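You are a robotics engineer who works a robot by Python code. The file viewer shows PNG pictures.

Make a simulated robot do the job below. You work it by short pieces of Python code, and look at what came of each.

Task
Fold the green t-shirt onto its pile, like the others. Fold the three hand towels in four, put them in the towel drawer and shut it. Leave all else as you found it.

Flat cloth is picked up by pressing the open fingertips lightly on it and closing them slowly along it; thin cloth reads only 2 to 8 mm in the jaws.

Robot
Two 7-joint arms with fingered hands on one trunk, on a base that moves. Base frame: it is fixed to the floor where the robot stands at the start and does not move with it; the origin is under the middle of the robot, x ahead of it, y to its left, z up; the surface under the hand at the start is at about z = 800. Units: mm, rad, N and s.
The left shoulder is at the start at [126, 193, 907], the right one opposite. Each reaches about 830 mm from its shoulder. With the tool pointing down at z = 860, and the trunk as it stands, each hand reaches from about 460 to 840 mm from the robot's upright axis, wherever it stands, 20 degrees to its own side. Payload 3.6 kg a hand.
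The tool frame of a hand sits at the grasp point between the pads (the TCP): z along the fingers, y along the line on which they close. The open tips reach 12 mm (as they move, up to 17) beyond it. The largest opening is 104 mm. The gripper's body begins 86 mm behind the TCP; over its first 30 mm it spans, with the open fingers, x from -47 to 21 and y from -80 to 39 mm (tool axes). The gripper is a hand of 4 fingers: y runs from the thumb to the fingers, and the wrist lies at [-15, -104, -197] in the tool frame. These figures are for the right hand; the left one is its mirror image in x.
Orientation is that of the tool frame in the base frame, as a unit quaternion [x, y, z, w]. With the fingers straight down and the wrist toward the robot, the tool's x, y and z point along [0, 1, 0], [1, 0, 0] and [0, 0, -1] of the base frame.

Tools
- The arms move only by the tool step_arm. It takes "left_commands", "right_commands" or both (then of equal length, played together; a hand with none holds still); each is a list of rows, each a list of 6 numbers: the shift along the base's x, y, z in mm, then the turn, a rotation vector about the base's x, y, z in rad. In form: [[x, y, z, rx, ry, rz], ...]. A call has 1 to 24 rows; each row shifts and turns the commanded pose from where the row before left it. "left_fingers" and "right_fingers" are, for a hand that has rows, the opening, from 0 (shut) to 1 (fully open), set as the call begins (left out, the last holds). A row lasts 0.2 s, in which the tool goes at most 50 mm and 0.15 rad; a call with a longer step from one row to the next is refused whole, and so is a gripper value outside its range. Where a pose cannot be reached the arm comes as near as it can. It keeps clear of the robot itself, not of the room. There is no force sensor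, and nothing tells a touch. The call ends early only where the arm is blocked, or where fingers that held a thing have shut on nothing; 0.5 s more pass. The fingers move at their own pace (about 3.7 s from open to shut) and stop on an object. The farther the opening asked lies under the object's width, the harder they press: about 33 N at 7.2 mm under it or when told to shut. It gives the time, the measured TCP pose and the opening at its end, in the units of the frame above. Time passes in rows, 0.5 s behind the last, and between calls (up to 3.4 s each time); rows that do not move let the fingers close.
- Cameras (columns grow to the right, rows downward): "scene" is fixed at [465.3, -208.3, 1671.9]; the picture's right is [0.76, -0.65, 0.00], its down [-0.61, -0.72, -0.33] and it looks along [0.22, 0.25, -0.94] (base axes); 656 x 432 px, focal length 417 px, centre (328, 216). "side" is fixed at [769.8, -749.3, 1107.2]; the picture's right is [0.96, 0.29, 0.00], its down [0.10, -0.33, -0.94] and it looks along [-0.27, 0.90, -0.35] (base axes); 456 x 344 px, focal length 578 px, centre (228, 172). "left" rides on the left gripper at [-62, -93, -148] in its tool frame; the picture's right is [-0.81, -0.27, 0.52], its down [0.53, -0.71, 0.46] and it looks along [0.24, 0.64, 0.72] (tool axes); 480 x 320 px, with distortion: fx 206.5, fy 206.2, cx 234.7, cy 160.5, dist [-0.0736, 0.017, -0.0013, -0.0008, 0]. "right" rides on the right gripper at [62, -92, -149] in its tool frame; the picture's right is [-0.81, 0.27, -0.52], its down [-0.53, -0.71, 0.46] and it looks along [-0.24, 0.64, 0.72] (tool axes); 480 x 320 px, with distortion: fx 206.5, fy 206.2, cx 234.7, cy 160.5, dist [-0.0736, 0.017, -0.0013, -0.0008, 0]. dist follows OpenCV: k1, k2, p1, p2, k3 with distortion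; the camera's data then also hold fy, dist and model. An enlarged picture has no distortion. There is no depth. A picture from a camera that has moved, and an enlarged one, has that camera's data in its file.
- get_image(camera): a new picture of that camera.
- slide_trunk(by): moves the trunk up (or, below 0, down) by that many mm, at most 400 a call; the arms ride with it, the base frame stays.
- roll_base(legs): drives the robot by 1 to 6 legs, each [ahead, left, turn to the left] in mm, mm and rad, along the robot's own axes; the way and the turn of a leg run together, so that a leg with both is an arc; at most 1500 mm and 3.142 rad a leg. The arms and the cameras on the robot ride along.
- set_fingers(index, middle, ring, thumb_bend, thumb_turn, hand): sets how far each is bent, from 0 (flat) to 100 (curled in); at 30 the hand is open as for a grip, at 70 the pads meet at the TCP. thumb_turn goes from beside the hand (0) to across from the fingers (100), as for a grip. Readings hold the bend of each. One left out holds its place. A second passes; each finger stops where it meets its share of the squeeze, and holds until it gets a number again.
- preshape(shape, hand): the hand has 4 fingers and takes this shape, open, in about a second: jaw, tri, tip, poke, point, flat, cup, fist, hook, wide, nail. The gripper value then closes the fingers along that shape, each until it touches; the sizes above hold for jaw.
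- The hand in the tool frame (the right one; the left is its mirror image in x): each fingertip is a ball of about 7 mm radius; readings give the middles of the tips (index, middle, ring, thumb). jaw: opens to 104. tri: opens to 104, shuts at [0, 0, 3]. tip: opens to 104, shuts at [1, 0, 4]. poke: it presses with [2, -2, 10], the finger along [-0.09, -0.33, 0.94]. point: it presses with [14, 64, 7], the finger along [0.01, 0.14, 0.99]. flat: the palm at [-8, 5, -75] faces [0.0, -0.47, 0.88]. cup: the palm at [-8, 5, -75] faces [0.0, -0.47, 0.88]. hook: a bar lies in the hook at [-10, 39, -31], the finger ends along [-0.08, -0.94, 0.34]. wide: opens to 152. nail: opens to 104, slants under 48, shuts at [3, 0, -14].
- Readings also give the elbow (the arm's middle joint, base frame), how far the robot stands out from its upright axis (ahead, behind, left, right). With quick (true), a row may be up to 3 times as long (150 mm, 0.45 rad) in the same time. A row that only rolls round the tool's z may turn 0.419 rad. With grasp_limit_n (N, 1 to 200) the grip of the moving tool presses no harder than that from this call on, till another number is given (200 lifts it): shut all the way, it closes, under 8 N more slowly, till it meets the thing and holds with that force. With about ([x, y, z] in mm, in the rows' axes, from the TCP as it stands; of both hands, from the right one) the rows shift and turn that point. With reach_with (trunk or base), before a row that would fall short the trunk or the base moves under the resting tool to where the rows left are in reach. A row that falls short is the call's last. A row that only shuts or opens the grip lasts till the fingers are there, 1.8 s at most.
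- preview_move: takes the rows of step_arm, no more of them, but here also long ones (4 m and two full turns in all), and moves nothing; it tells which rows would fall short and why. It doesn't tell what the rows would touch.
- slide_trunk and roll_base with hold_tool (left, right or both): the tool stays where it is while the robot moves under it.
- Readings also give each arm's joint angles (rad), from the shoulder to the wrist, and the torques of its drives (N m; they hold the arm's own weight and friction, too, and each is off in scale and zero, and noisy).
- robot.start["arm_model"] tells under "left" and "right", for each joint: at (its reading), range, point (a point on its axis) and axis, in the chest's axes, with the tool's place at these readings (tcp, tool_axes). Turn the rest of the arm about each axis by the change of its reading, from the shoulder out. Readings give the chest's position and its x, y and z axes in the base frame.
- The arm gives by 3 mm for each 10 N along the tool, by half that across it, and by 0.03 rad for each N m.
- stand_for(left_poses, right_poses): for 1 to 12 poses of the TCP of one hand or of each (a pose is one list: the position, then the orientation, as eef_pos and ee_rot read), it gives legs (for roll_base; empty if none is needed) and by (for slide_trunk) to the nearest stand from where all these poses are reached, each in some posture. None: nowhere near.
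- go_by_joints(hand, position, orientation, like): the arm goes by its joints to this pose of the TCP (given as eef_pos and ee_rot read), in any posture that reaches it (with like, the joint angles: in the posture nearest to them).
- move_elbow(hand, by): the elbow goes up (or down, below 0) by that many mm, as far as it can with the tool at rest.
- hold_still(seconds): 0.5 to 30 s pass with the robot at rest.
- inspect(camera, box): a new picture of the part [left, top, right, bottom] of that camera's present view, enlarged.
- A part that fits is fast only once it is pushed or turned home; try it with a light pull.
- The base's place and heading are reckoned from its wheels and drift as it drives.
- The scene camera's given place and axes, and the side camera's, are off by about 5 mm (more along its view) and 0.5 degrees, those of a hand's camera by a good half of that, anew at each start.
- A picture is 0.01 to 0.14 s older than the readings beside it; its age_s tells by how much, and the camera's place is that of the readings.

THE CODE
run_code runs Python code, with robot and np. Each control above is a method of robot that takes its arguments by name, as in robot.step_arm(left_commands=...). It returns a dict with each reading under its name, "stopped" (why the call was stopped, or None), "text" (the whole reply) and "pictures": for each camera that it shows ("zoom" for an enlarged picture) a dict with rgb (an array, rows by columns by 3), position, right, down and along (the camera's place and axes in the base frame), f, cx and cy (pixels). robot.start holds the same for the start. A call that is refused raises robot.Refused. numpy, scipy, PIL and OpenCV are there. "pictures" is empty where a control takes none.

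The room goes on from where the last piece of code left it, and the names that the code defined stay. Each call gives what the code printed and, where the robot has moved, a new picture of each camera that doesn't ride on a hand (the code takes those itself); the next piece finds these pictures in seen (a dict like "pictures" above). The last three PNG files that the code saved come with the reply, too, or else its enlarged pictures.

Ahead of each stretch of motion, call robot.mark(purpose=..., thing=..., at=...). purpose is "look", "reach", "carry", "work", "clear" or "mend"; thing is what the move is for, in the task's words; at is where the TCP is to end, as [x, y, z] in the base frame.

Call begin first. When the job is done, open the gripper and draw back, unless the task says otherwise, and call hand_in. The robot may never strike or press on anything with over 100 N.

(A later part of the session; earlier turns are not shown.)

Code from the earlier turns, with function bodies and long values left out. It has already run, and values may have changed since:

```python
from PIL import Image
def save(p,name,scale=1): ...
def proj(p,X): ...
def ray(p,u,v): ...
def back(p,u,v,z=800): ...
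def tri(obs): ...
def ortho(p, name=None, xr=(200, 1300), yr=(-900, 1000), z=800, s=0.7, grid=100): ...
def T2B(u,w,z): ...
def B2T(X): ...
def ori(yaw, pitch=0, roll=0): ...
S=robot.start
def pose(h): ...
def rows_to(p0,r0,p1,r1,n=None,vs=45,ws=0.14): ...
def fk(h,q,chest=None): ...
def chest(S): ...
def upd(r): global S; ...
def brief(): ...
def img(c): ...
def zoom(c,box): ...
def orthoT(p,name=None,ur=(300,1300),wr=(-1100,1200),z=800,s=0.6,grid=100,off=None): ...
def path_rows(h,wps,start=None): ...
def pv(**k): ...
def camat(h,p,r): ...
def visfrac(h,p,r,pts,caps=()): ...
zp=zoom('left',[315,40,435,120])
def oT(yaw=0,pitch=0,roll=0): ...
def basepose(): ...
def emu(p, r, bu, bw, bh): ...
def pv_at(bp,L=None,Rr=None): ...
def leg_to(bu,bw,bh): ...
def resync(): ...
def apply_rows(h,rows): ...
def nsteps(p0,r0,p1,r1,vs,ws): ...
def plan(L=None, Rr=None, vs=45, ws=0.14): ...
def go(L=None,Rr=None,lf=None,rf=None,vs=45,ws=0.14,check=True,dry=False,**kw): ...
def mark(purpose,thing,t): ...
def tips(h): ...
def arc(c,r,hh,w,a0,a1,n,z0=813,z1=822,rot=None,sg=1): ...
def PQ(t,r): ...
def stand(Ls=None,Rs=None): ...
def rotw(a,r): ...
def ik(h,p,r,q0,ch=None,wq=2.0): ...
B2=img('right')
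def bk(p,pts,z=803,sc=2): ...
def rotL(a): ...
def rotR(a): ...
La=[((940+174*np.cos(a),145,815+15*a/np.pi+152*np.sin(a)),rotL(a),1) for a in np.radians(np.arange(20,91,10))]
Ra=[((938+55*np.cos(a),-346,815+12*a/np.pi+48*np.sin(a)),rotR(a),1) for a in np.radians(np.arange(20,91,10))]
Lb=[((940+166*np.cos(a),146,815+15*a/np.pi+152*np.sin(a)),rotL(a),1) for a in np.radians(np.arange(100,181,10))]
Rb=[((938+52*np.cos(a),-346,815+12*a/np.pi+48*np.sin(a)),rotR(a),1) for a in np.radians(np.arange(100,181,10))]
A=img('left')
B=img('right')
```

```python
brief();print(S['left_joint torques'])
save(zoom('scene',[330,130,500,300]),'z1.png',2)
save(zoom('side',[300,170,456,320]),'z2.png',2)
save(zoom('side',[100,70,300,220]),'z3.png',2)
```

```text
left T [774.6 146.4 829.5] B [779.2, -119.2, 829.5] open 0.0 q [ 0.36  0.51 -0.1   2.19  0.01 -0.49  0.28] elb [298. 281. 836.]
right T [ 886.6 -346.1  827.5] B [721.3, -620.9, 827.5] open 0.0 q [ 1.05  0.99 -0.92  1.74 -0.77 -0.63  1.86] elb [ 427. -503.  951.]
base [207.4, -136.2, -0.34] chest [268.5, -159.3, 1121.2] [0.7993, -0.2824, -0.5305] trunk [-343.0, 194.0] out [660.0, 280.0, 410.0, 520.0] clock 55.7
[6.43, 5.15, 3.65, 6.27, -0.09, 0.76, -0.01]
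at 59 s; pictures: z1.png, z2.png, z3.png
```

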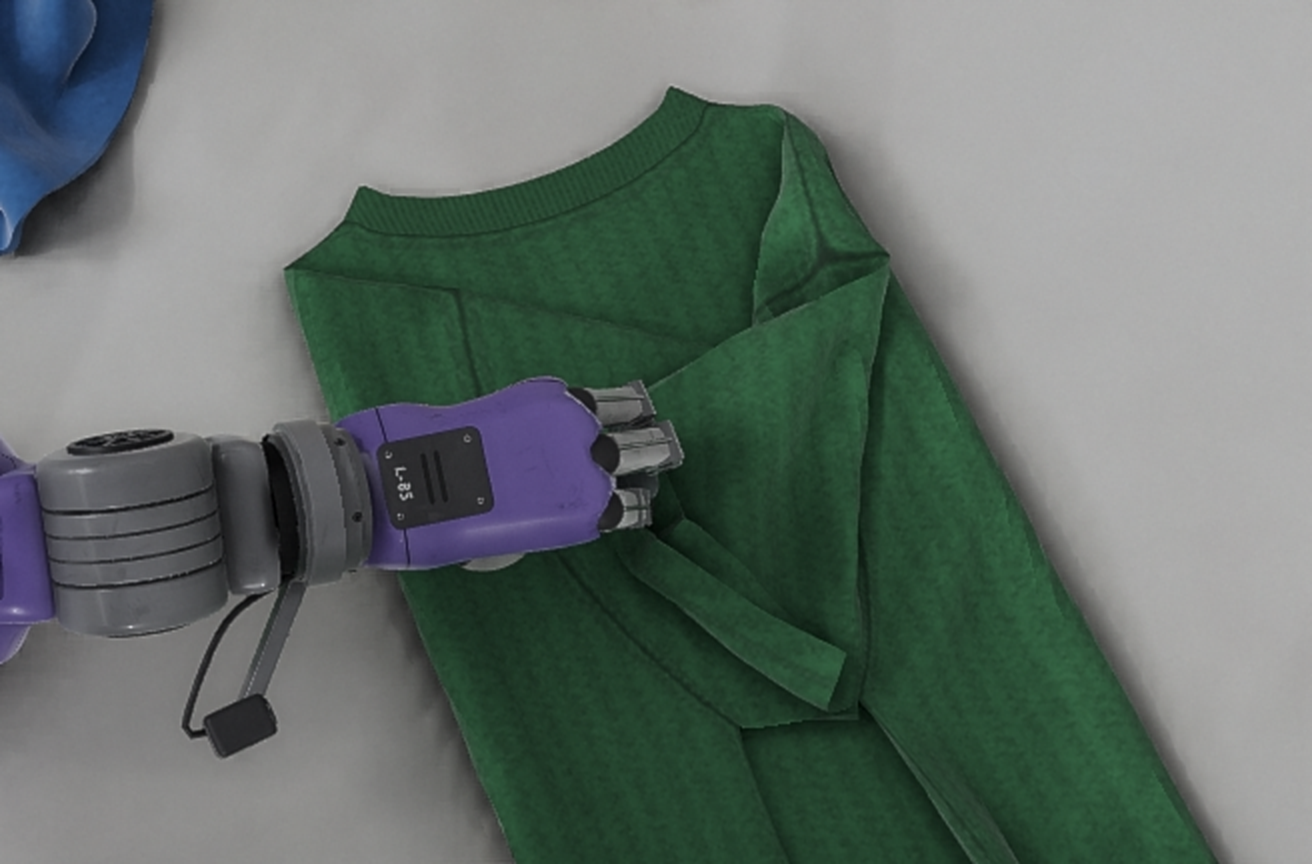

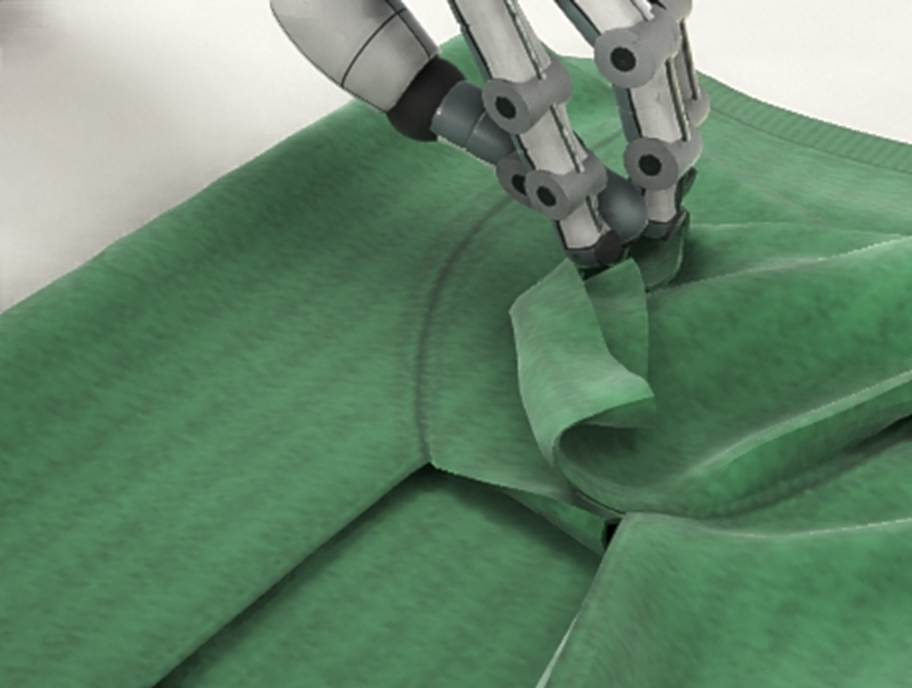

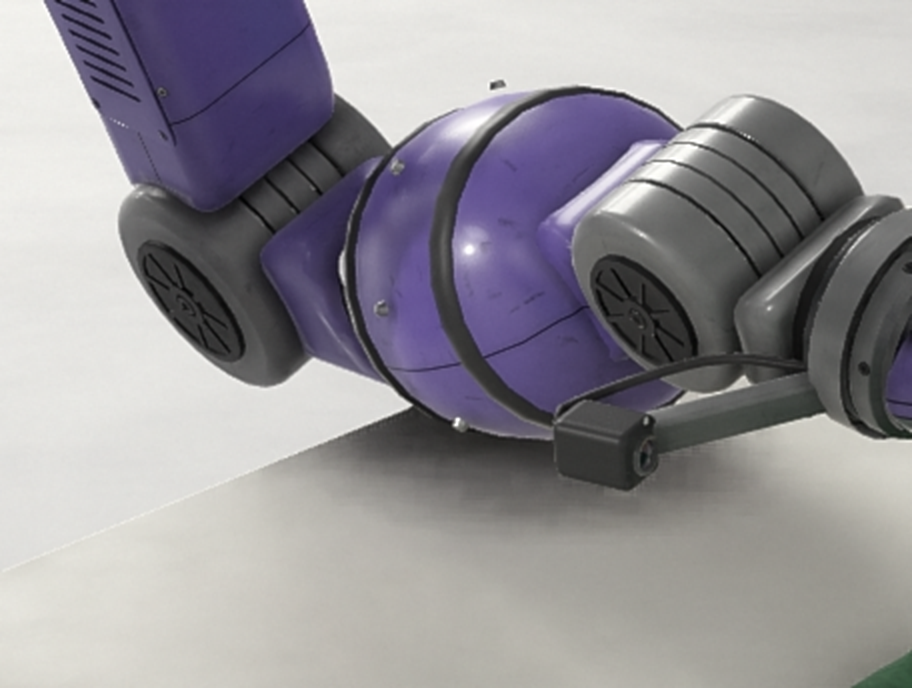

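```python
mark('clear','green t-shirt',(800,170,890))
go([((774,146,832),oT(-15,30),3),((765,150,838),oT(-8,8),4),((790,170,900),oT(0,0),6)],
   [((884,-346,828),oT(0,32),3),((878,-344,825),oT(0,4),4),((790,-344,822),oT(0,0),6)],lf=0.33,rf=0.33)
brief()
A=img('left');B=img('right');save(A,'left.png',2);save(B,'right.png',2)
save(zoom('scene',[330,130,500,300]),'z1.png',2)
```

```text
left at [789.7 170.1 900. ] err [-0.3  0.1 -0. ] ang 0.2 open 33.2
right at [ 791.  -343.7  821.3] err [ 1.   0.3 -0.7] ang 0.1 open 33.2
left T [789.7 170.1 900. ] B [801.4, -101.9, 900.0] open 33.2 q [ 1.18  0.65 -0.31  2.03  0.62 -1.74  0.52] elb [494. 314. 922.]
right T [ 791.  -343.7  821.3] B [631.9, -586.9, 821.3] open 33.2 q [ 1.67  1.18 -1.32  1.93  0.85 -1.02  0.91] elb [ 456. -532. 1053.]
base [207.4, -136.2, -0.34] chest [268.2, -159.3, 1122.1] [0.7998, -0.2825, -0.5296] trunk [-343.0, 194.0] out [610.0, 280.0, 450.0, 540.0] clock 62.4
at 63 s; pictures: scene, side, left.png, right.png, z1.png
```

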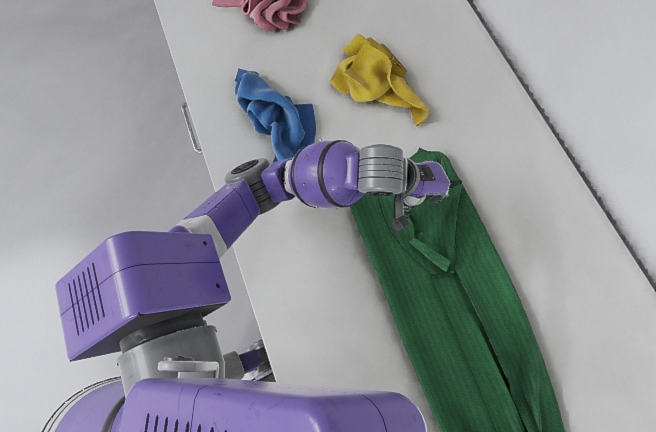

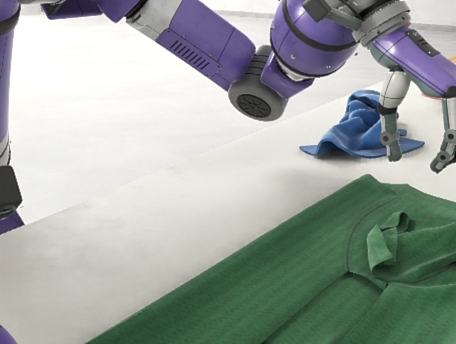

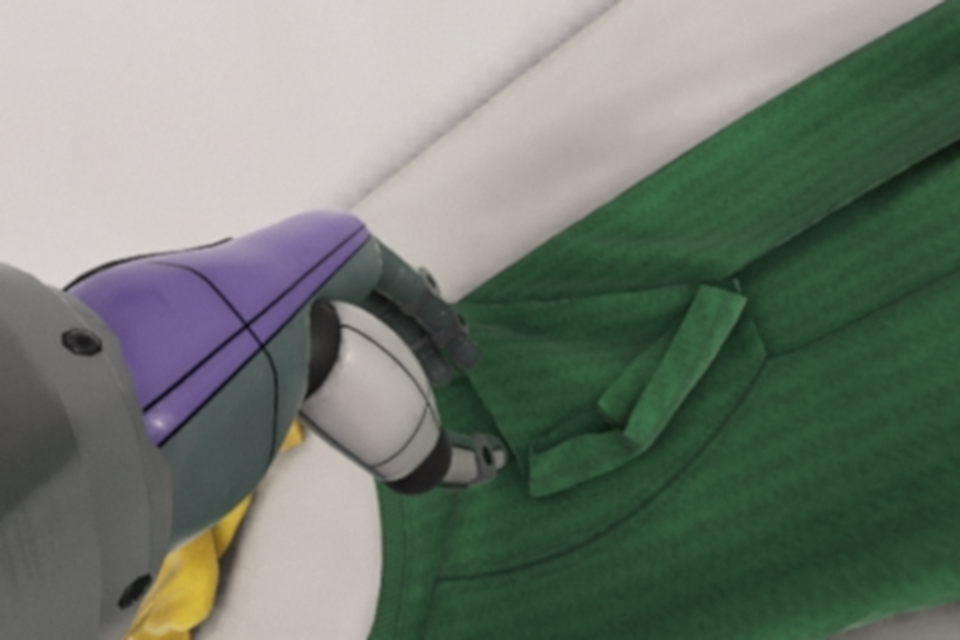

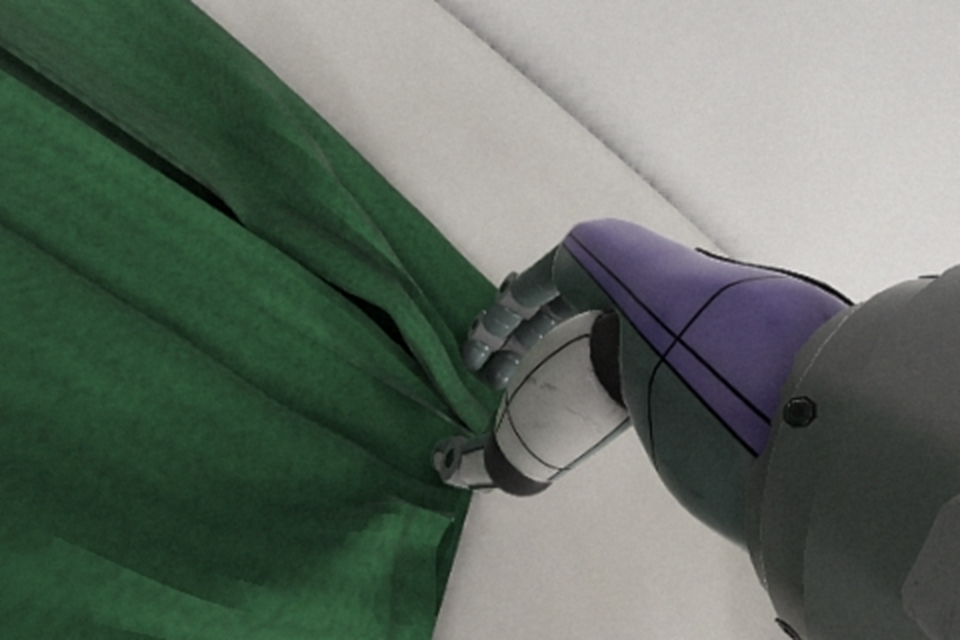

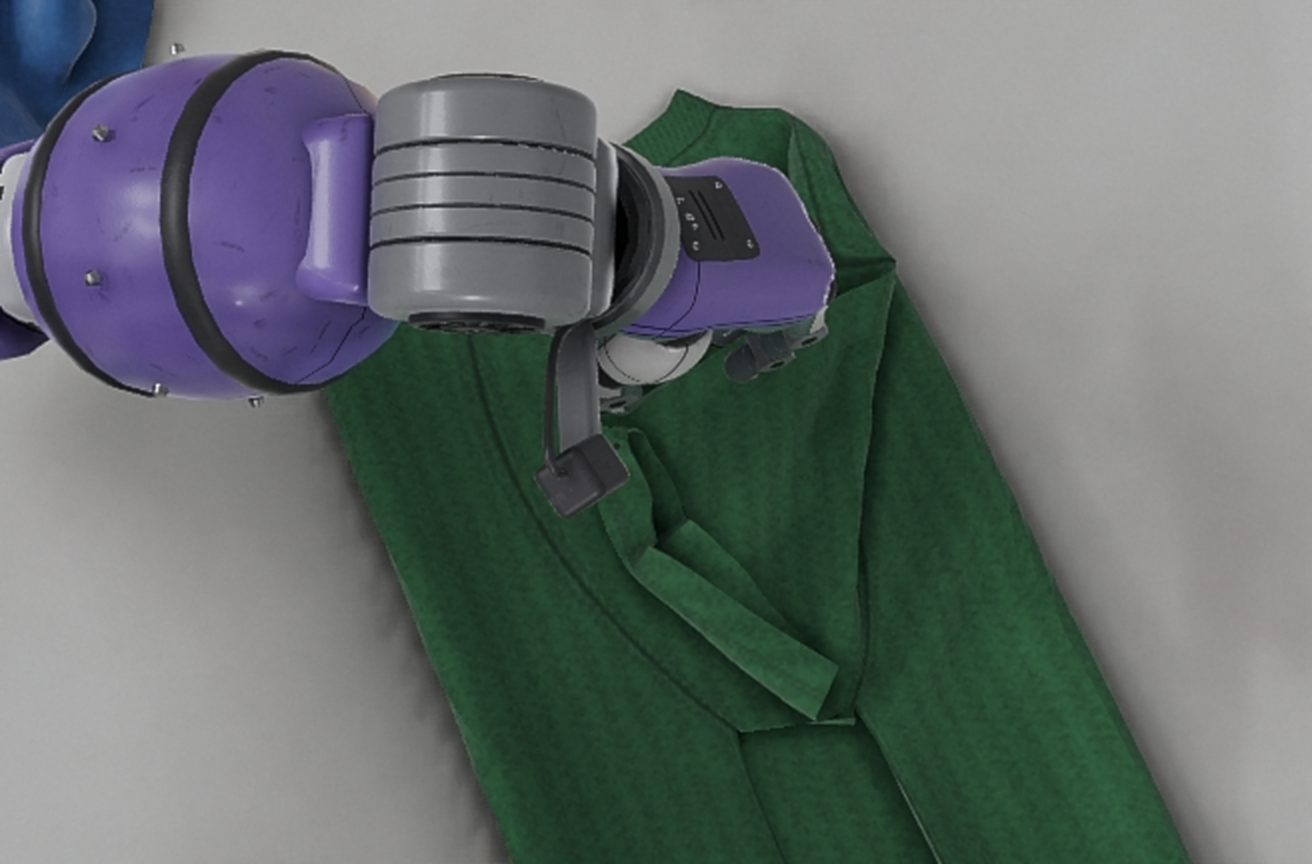

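```python
orthoT(img('scene'),'o1.png',ur=(550,1100),wr=(-450,400),s=1.4,grid=50,z=808)
orthoT(B,'o2.png',ur=(600,1000),wr=(-450,-50),s=2.4,grid=50,z=808)
save(zoom('right',[130,110,300,320]),'z1.png',2)
print(S['right_joint torques'],S['right_fingertips'],tips('right').round())
```

```text
[10.99, 4.76, 7.89, 0.48, -0.31, 0.2, -0.08] [[5.5, 24.0, 4.7], [-11.0, 25.0, 3.5], [-28.1, 25.1, -0.6], [-0.5, -25.0, 3.6]] [[ 815. -338.  817.]
 [ 816. -355.  818.]
 [ 816. -372.  822.]
 [ 766. -344.  818.]]
at 63 s; pictures: o1.png, o2.png, z1.png
```

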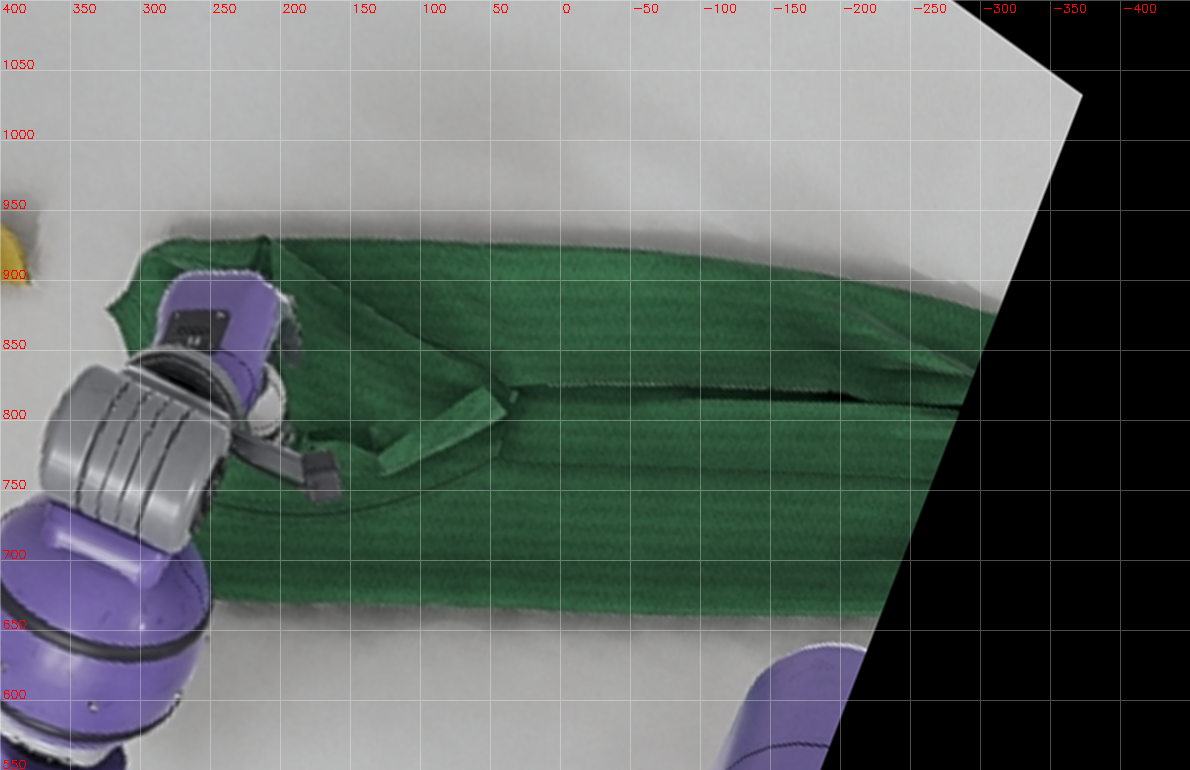

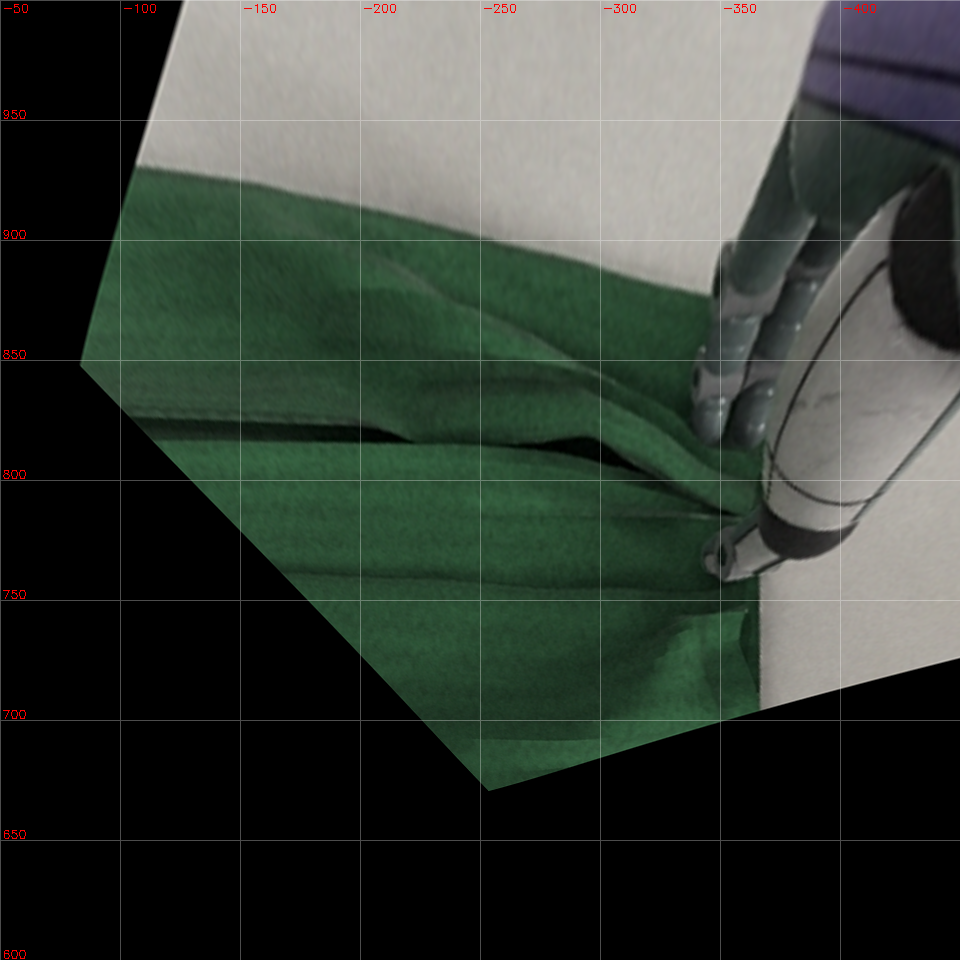

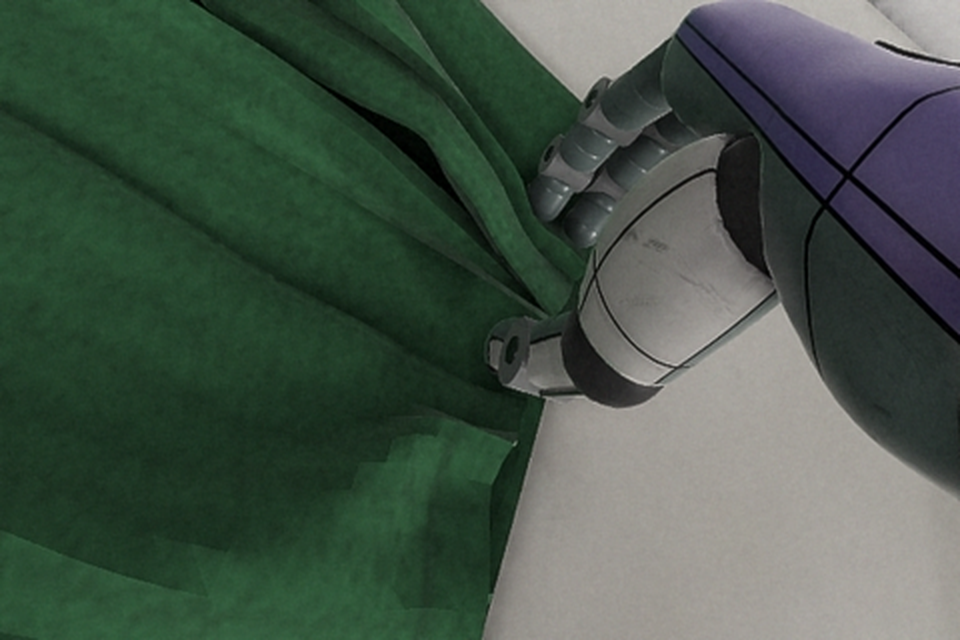

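```python
mark('mend','green t-shirt',(850,-344,822))
Lw=[((795,158,850),oT(0,-12),3),((795,158,830),oT(0,-12),2),((688,150,829.5),oT(0,-12),8)]
Rw=[((791,-344,824),oT(0,-10),3),((791,-344,821),oT(0,-10),2),((851,-346,821),oT(0,-10),8)]
go(Lw,Rw)
brief()
A=img('left');B=img('right');save(A,'left.png',2)
orthoT(img('scene'),'o1.png',ur=(550,1100),wr=(-450,400),s=1.4,grid=50,z=808)
save(B,'right.png',2)
```

```text
left at [688.  150.2 828.9] err [-0.   0.2 -0.6] ang 0.2 open 33.2
right at [ 851.5 -345.2  821.8] err [0.5 0.8 0.8] ang 0.3 open 33.5
left T [688.  150.2 828.9] B [698.8, -86.8, 828.9] open 33.2 q [ 0.96  0.75 -0.37  2.25  0.69 -1.81  0.71] elb [439. 336. 904.]
right T [ 851.5 -345.2  821.8] B [688.5, -608.4, 821.8] open 33.5 q [ 1.8   0.93 -1.33  1.5   1.11 -1.14  0.62] elb [ 523. -487. 1050.]
base [207.4, -136.2, -0.34] chest [268.1, -159.2, 1121.3] [0.7995, -0.2824, -0.5302] trunk [-343.0, 194.0] out [670.0, 280.0, 470.0, 500.0] clock 65.6
at 66 s; pictures: scene, side, left.png, o1.png, right.png
```

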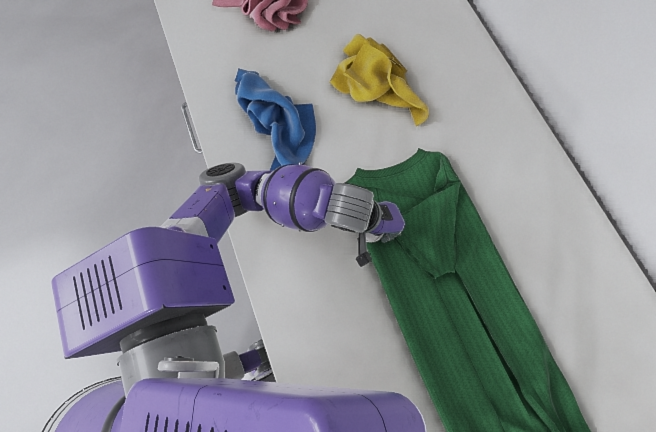

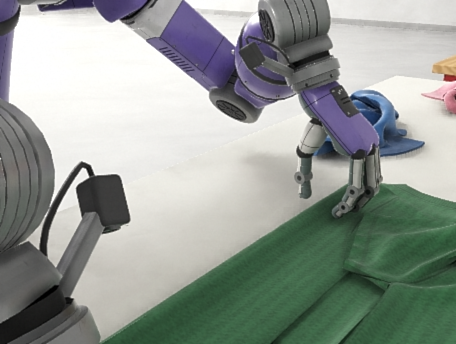

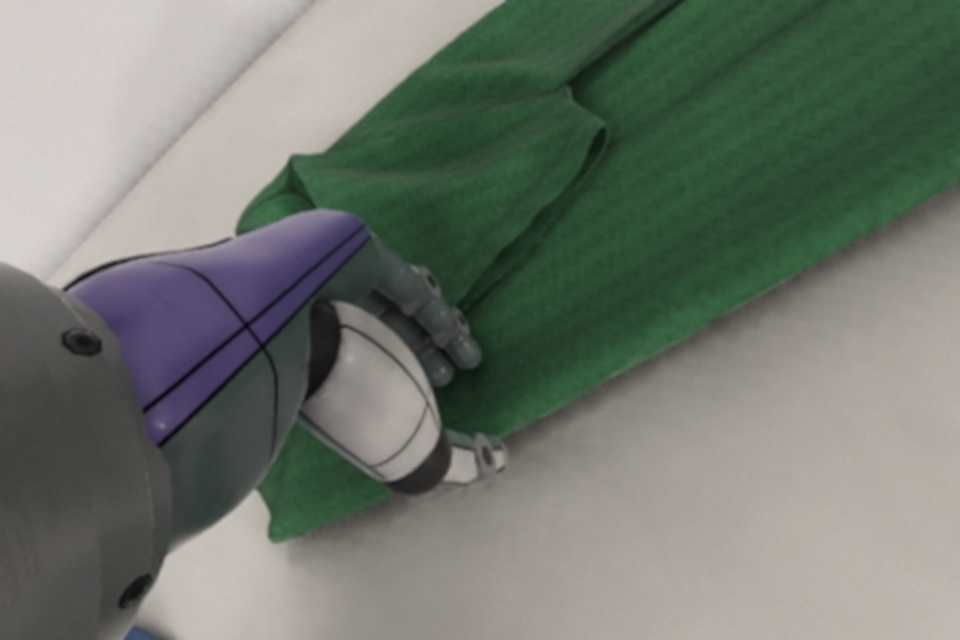

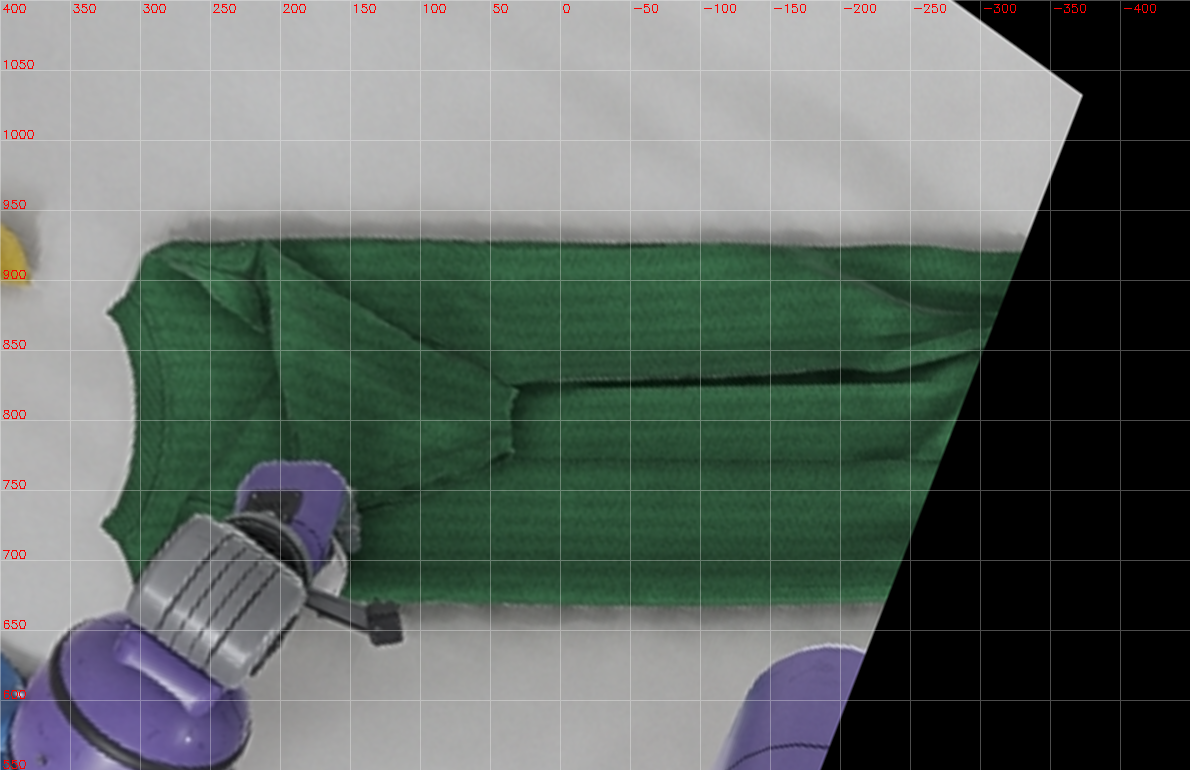

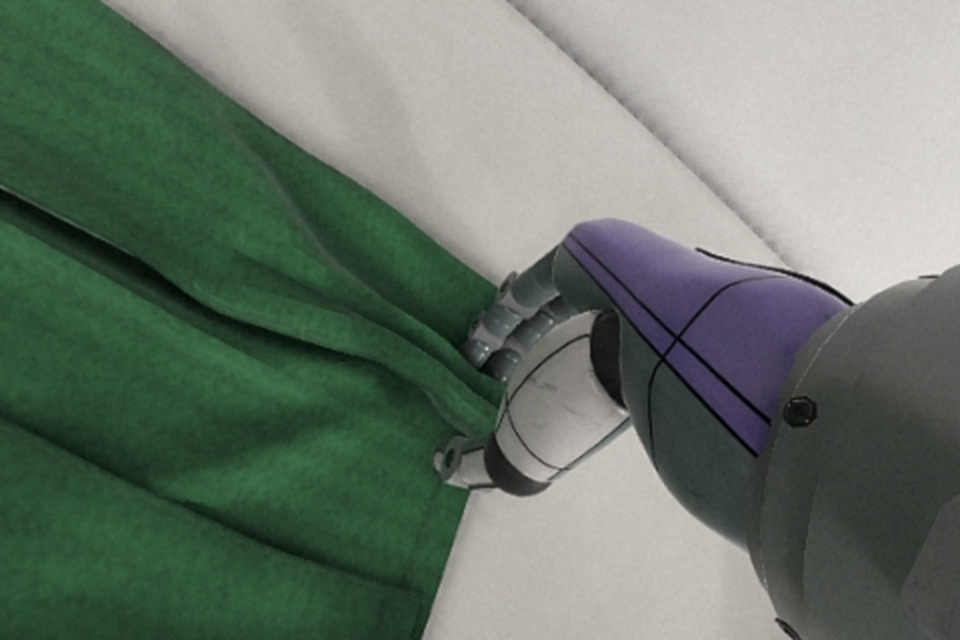

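```python
mark('clear','green t-shirt',(850,-346,930))
go([((688,150,860),oT(0,-8)),((730,60,940),oT(20,5))],[((851,-346,860),oT(0,-8)),((850,-400,940),oT(20,5))])
A=img('left');B=img('right');save(B,'right.png',2)
orthoT(B,'o2.png',ur=(600,1000),wr=(-450,-50),s=2.4,grid=50,z=808)
for y in (90,70):
  for w,z,pt in [(-350,815,0),(-220,1070,-10),(140,1070,-20),(270,830,-30),(-35,820,45)]:
    print(y,w,stand([((700,w,z),oT(y,pt))],[((900,w,z),oT(y,pt))]))
```

```text
left at [730.1  60.4 939.2] err [ 0.1  0.4 -0.8] ang 0.2 open 33.2
right at [ 851.  -399.4  939.1] err [ 1.   0.6 -0.9] ang 0.4 open 34.2
90 -350 (391, -285, 0, 0.0)
90 -220 (391, -135, 0, 100.0)
90 140 (391, 240, 0, 0.0)
90 270 (316, 240, 30, 0.0)
90 -35 (316, -135, 0, -100.0)
70 -350 (391, -285, 0, 0.0)
70 -220 (391, -60, 0, 100.0)
70 140 (391, 165, 0, 100.0)
70 270 (316, 240, 30, 0.0)
70 -35 (316, -135, 0, -100.0)
at 68 s; pictures: scene, side, right.png, o2.png
```

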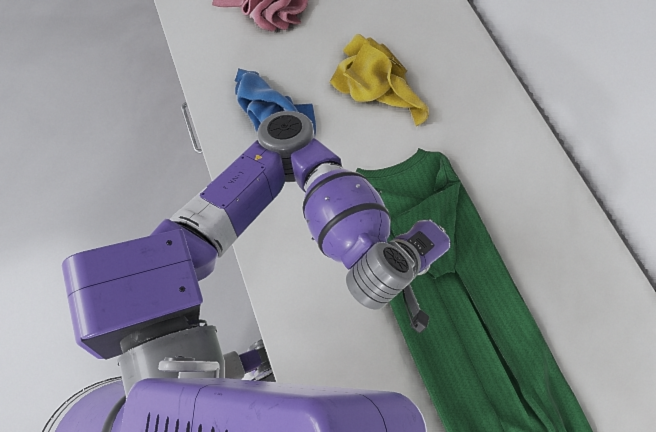

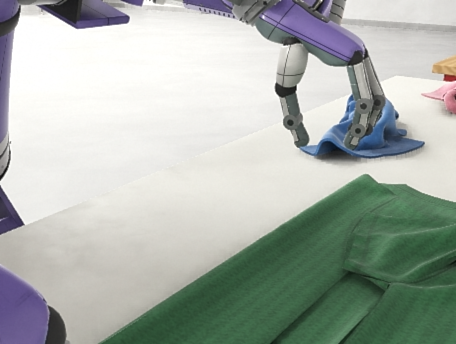

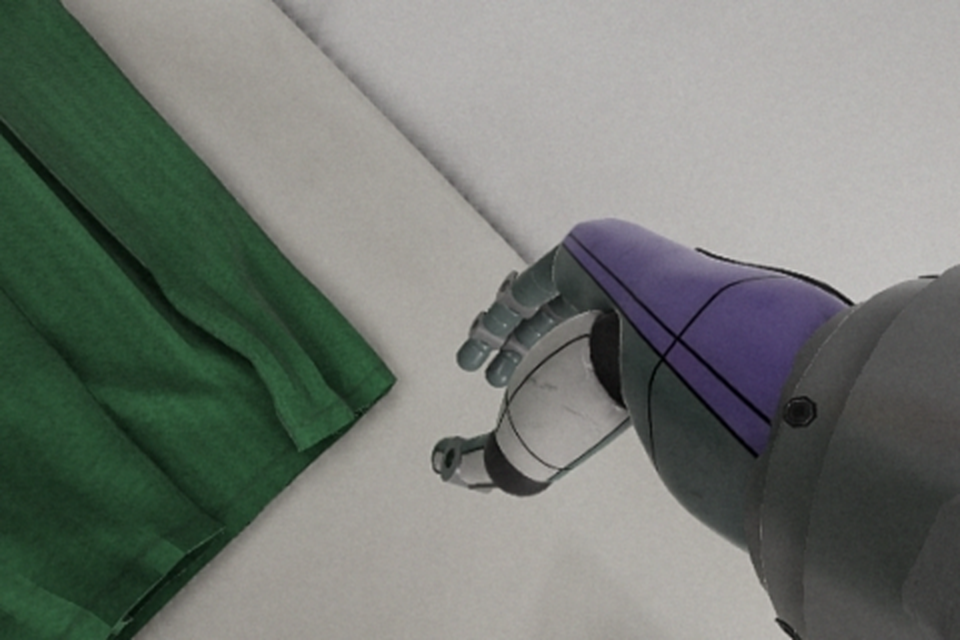

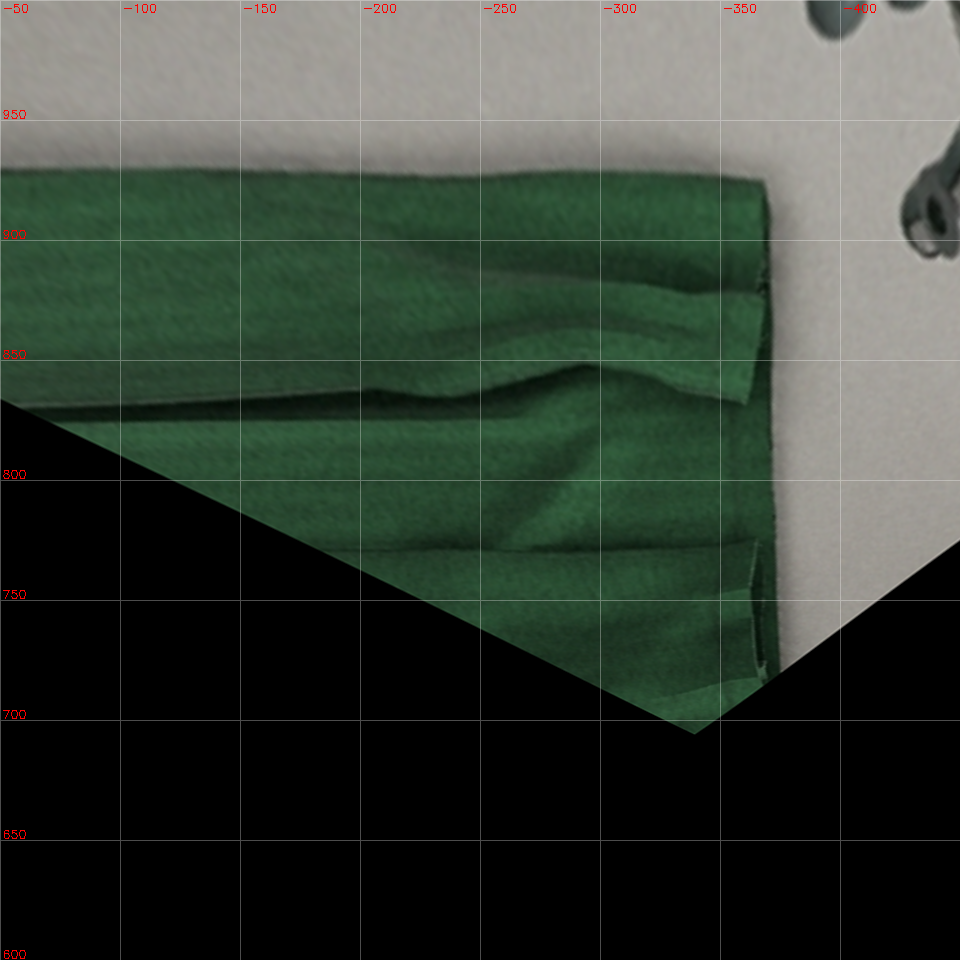

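```python
def short(o): return [ (x[:5]+':'+x[x.find('row'):x.find('; with reach')][:110]) if 'every' not in x else 'ok' for x in o]
for hd in (30,45):
 for wb in (-720,-660,-600):
  for y in (90,75):
    def seq(u): return [(T2B(u,-345,900),oT(y)),(T2B(u,-345,815),oT(y))]+[(T2B(u,-42-290*np.cos(a),815+270*np.sin(a)),oT(y)) for a in np.radians([20,40,55])]
    print(hd,wb,y,short(pv_at((316,wb,hd),seq(700),seq(895))))
```

```text
30 -720 90 ['right:row 4, 5 (row 4: the arm is stretched; short by 96.0 mm and 0.0 rad; no clear posture reaches the last pose fr']
30 -720 75 ['right:row 4, 5 (row 4: the arm is stretched; short by 49.0 mm and 0.0 rad; no clear posture reaches the last pose fr']
30 -660 90 ['right:row 5 (row 5: the arm is stretched; short by 70.0 mm and 0.0 rad; no clear posture reaches the last pose from ']
30 -660 75 ['right:row 5 (row 5: the arm is stretched; short by 41.0 mm and 0.0 rad; no clear posture reaches the last pose from ']
30 -600 90 ['right:row 5 (row 5: the arm is stretched; short by 5.0 mm and 0.0 rad; no clear posture reaches the last pose from h']
30 -600 75 ['ok']
45 -720 90 ['right:row 5 (row 5: the arm is stretched; short by 55.0 mm and 0.0 rad; no clear posture reaches the last pose from ']
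45 -720 75 ['right:row 5 (row 5: the arm is stretched; short by 29.0 mm and 0.0 rad; no clear posture reaches the last pose from ']
45 -660 90 ['ok']
45 -660 75 ['ok']
45 -600 90 ['ok']
45 -600 75 ['ok']
at 68 s; pictures: scene, side
```

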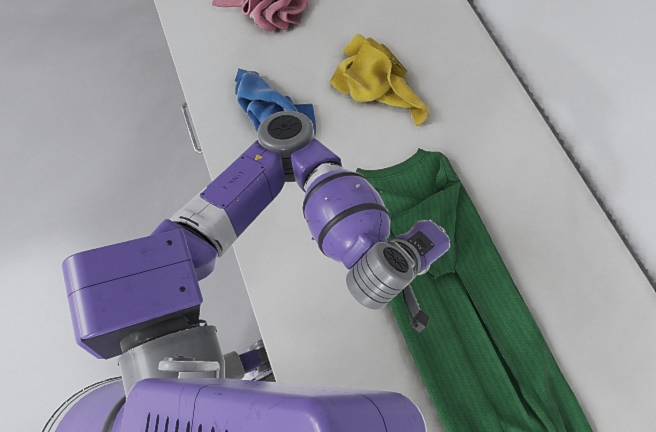

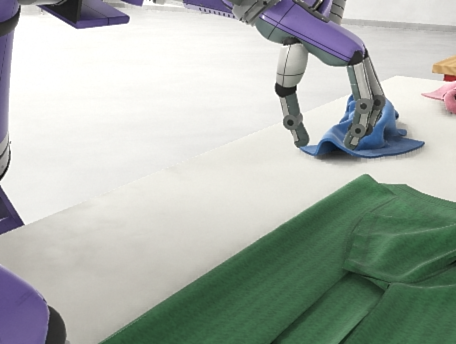

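```python
for hd in (35,45):
 for wb in (-520,-470):
    y=90
    def seq(u): return [(T2B(u,-345,900),oT(y)),(T2B(u,-345,815),oT(y))]+[(T2B(u,-42-285*np.cos(a),815+270*np.sin(a)),oT(y)) for a in np.radians([20,40,55])]+[(T2B(u,-42-285*np.cos(a)-327,815+270*np.sin(a)),oT(y)) for a in np.radians([140,160,178])]+[(T2B(u,310-327,830),oT(y))]
    print(hd,wb,y,short(pv_at((316,wb,hd),seq(700),seq(895))))
for hd in (35,45):
 for wb in (-520,-470):
    def seq(u): return [(T2B(u,-345,900),oT(y)),(T2B(u,-345,815),oT(y))]+[(T2B(u,-42-285*np.cos(a),815+270*np.sin(a)),oT(y)) for a in np.radians([20,35,45])]+[(T2B(u,-42-285*np.cos(a)-403,815+270*np.sin(a)),oT(y)) for a in np.radians([145,160,178])]+[(T2B(u,310-403,830),oT(y))]
    print(hd,wb,y,short(pv_at((316,wb,hd),seq(700),seq(895))))
```

```text
35 -520 90 ['right:row 8, 9 (row 8: the arm is stretched; short by 38.0 mm and 0.0 rad; no clear posture reaches the last pose fr']
35 -470 90 ['right:row 9 (row 9: the arm is stretched; short by 31.0 mm and 0.0 rad; the last pose is in reach with the trunk mov']
45 -520 90 ['right:row 9 (row 9: the arm is stretched; short by 34.0 mm and 0.0 rad; the last pose is in reach with the trunk mov']
45 -470 90 ["left :row 1, 2, 3 (row 1: the arm would meet the robot's body; short by 25.0 mm and 0.035 rad; another posture of th"]
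35 -520 90 ['right:row 9 (row 9: the arm is stretched; short by 5.0 mm and 0.0 rad; the last pose is in reach with the trunk move']
35 -470 90 ['ok']
45 -520 90 ['ok']
45 -470 90 ["left :row 1, 2, 3 (row 1: the arm would meet the robot's body; short by 25.0 mm and 0.035 rad; another posture of th"]
at 68 s; pictures: scene, side
```

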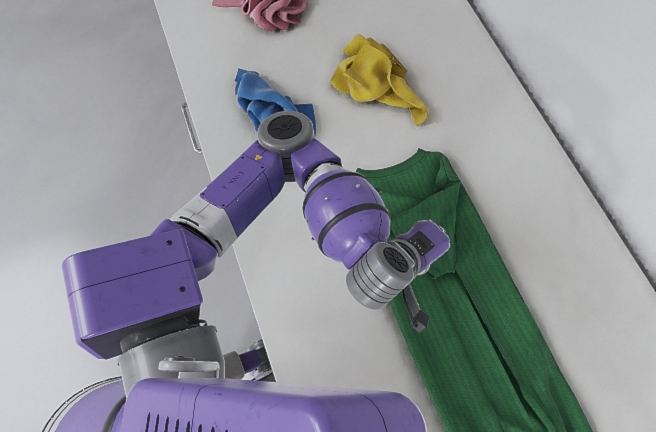

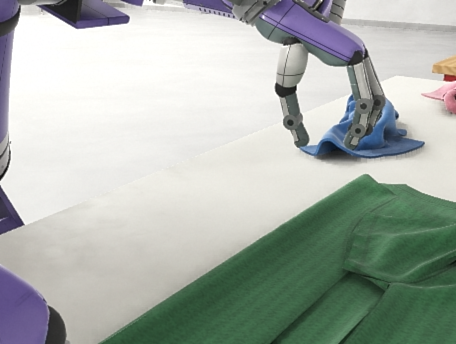

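```python
print('B2 left edge',bk(B2,[(725,545),(716,638)],803),bk(B2,[(750,560),(765,638)],838))
# zp was saved x3
for n,xy in dict(botfold=(102,880),bothem=(1090,522),botcollar_near=(1303,360),botcollar_far=(1246,219)).items(): print(n,[bk(zp,[xy],z,3)[0] for z in (803,812,820)])
for n,xy in dict(topfold_near=(76,838),topfold_far=(185,575),topsh_near=(1125,385),topsh_far=(1040,157),topcol_near=(1265,293),topcol_far=(1186,173),logo=(560,520),text1=(355,638),text2=(432,503)).items(): print(n,[bk(zp,[xy],z,3)[0] for z in (826,834,842)])
print(B2T(zp['position']))
```

```text
B2 left edge [[ 712.4 -673.8  803. ]
 [ 635.9 -670.6  803. ]] [[ 697.5 -655.   838. ]
 [ 646.8 -678.4  838. ]]
botfold [array([ 877.4, -690.7,  803. ]), array([ 868.8, -667.9,  812. ]), array([ 861.1, -647.6,  820. ])]
bothem [array([ 568.2, -660.1,  803. ]), array([ 567.5, -638.1,  812. ]), array([ 566.9, -618.5,  820. ])]
botcollar_near [array([ 515.1, -717.5,  803. ]), array([ 515.8, -694. ,  812. ]), array([ 516.4, -673.1,  820. ])]
botcollar_far [array([ 513.4, -861.5,  803. ]), array([ 514.1, -834.3,  812. ]), array([ 514.7, -810.1,  820. ])]
topfold_near [array([ 876.6, -685.9,  826. ]), array([ 868.3, -664.3,  834. ]), array([ 860.1, -642.7,  842. ])]
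topfold_far [array([ 879.3, -963.9,  826. ]), array([ 871. , -935.5,  834. ]), array([ 862.7, -907. ,  842. ])]
topsh_near [array([ 552., -695.,  826.]), array([ 551.7, -673.2,  834. ]), array([ 551.5, -651.4,  842. ])]
topsh_far [array([ 556.2, -961.5,  826. ]), array([ 555.8, -933.1,  834. ]), array([ 555.5, -904.8,  842. ])]
topcol_near [array([ 518.1, -720.9,  826. ]), array([ 518.7, -698.5,  834. ]), array([ 519.3, -676. ,  842. ])]
topcol_far [array([ 523.2, -863.8,  826. ]), array([ 523.7, -837.8,  834. ]), array([ 524.1, -811.8,  842. ])]
logo [array([ 709.1, -801.5,  826. ]), array([ 705. , -777.1,  834. ]), array([ 700.8, -752.7,  842. ])]
text1 [array([ 779.9, -772.6,  826. ]), array([ 774.1, -748.9,  834. ]), array([ 768.2, -725.2,  842. ])]
text2 [array([ 762.7, -894.8,  826. ]), array([ 757.2, -868.1,  834. ]), array([ 751.8, -841.3,  842. ])]
[ 541.74448613  193.32281744 1151.8       ]
at 68 s; pictures: none, as the robot has not moved
```

```python
mark('reach','green t-shirt',(895,-345,860))
upd(robot.roll_base(legs=[leg_to(316,-505,40)]));resync();brief();print(basepose())
Lw=[((690,-300,920),oT(85)),((700,-342,865),oT(90))];Rw=[((900,-350,920),oT(85)),((895,-342,865),oT(90))]
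go(Lw,Rw,lf=0.38,rf=0.38);brief()
A=img('left');B=img('right');save(A,'left.png',2);save(B,'right.png',2)
```

```text
left T [604.7 -89.9 939.4] B [540.5, -285.7, 939.4] open 33.2 q [ 1.82  0.68 -1.17  2.28  0.73 -2.01  1.6 ] elb [ 325.   -7. 1041.]
right T [ 998.3 -357.3  939.2] B [822.9, -668.6, 939.2] open 34.2 q [ 1.87  1.18 -1.18  1.57  1.45 -0.99  0.03] elb [ 795. -709. 1085.]
base [132.3, -580.5, 0.383] chest [191.7, -555.6, 1121.0] [0.7878, 0.3131, -0.5304] trunk [-342.0, 194.0] out [670.0, 280.0, 440.0, 540.0] clock 72.3
(np.float64(317.60789470495735), np.float64(-503.5958351903684), np.float64(41.34428355351053))
left at [ 699.8 -341.6  865.4] err [-0.2  0.4  0.4] ang 0.1 open 37.5
right at [ 895.3 -341.1  865. ] err [0.3 0.9 0. ] ang 0.2 open 38.2
left T [ 699.8 -341.6  865.4] B [546.6, -554.7, 865.4] open 37.5 q [ 2.18 -0.28 -1.75  1.61  1.35 -1.97  2.7 ] elb [ 547. -198. 1118.]
right T [ 895.3 -341.1  865. ] B [731.2, -619.1, 865.0] open 38.2 q [ 1.74  1.17 -1.22  1.73  1.65 -0.98 -0.38] elb [ 792. -710. 1063.]
base [132.3, -580.4, 0.383] chest [192.0, -555.0, 1120.4] [0.7874, 0.3128, -0.5312] trunk [-342.0, 194.0] out [610.0, 280.0, 260.0, 540.0] clock 74.8
at 75 s; pictures: scene, side, left.png, right.png
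```

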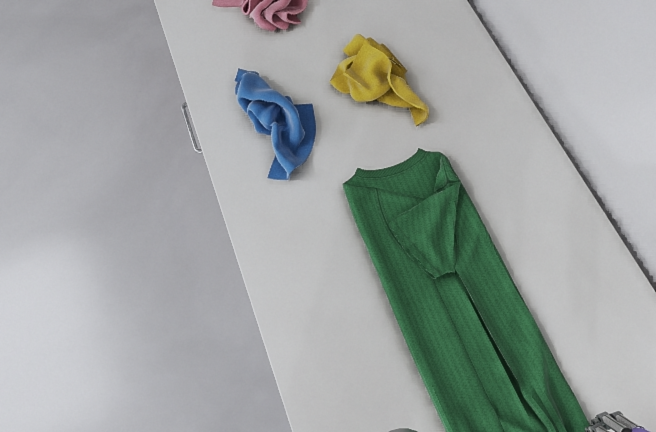

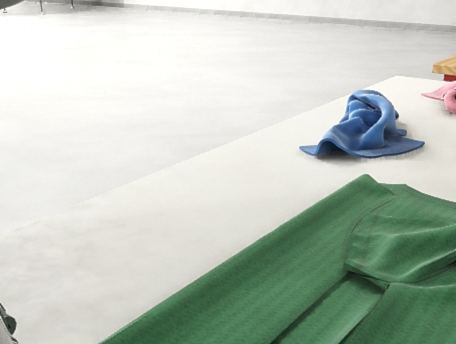

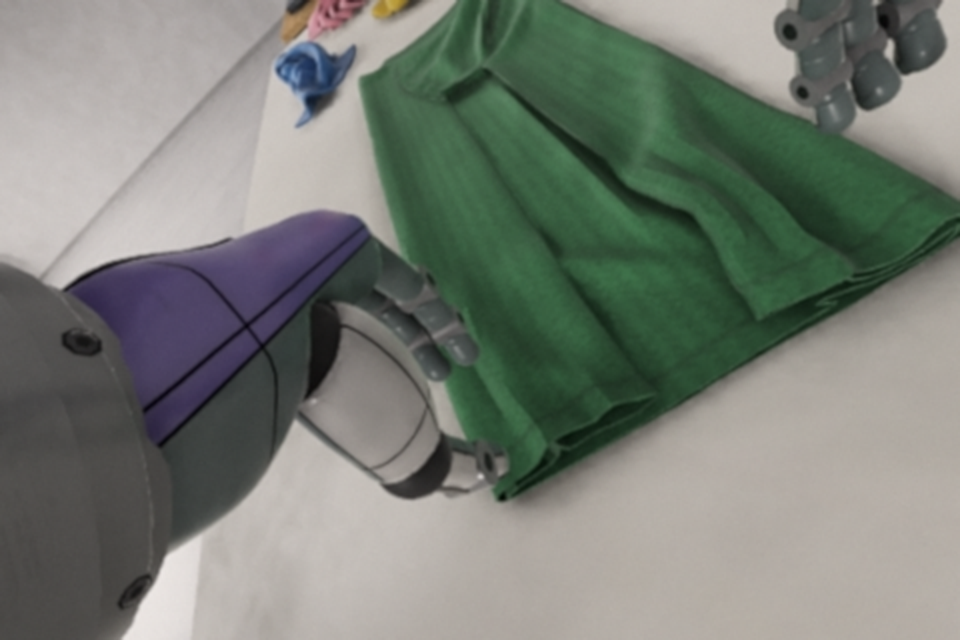

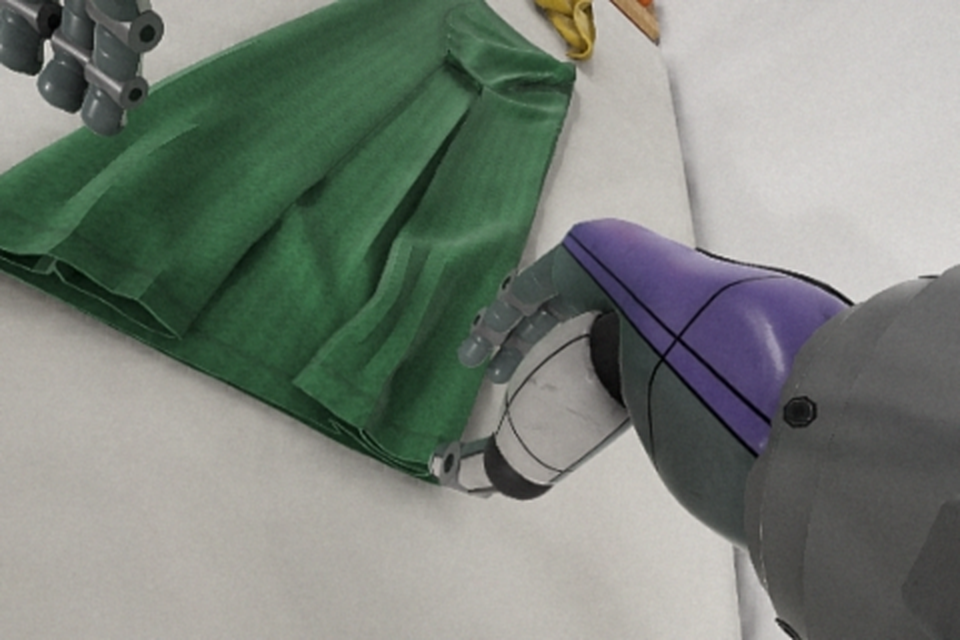

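```python
def triT(obs):
    X,res=tri([(p,x/2,y/2) for p,x,y in obs]);return B2T(X).round(1),np.round(res,1)
print('near flap edge',triT([(A,655,398),(B,179,337)]))
print('far flap edge',triT([(A,758,319),(B,293,383)]))
print('near corner',bk(A,[(498,500)],804),'hem',bk(A,[(600,447),(800,335)],802),bk(B,[(100,322),(300,420),(430,484)],802))
print('front edge',bk(A,[(192,635),(245,225),(272,70)],800),'back edge',bk(B,[(738,630),(690,230),(660,50)],800))
print('near shoulder',bk(A,[(361,77)],812),bk(seen['scene'],[(343.5,184)],812,1))
print('armpit',triT([(A,490,68),(B,482,88)]),bk(seen['scene'],[(455,272)],812,1))
a=orthoT(A,None,ur=(600,1000),wr=(-450,350),s=1.2,grid=50,z=808);b=orthoT(B,None,ur=(600,1000),wr=(-450,350),s=1.2,grid=50,z=808);c=orthoT(img('scene'),None,ur=(600,1000),wr=(-450,350),s=1.2,grid=50,z=808)
Image.fromarray(np.vstack([a,b,c])).save('o1.png')
```

```text
near flap edge (array([ 767.1, -349.8,  784.8]), array([1.4, 1.4]))
far flap edge (array([ 827.8, -348.2,  803.2]), array([0.8, 0.8]))
near corner [[ 669.6 -366.9  804. ]] hem [[ 731.  -366.1  802. ]
 [ 836.4 -365.1  802. ]] [[ 742.9 -366.4  802. ]
 [ 840.4 -361.8  802. ]
 [ 917.1 -360.1  802. ]]
front edge [[ 390.4 -357.3  800. ]
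 [ 393.   195.8  800. ]
 [ 395.8 1033.3  800. ]] back edge [[1196.4 -357.   800. ]
 [1193.   169.6  800. ]
 [1189.3 1216.5  800. ]]
near shoulder [[672.3 319.5 812. ]] [[678.9 301.3 812. ]]
armpit (array([817.9,  16.4, 822.1]), array([2.7, 2.7])) [[821.   30.9 812. ]]
at 75 s; pictures: o1.png
```

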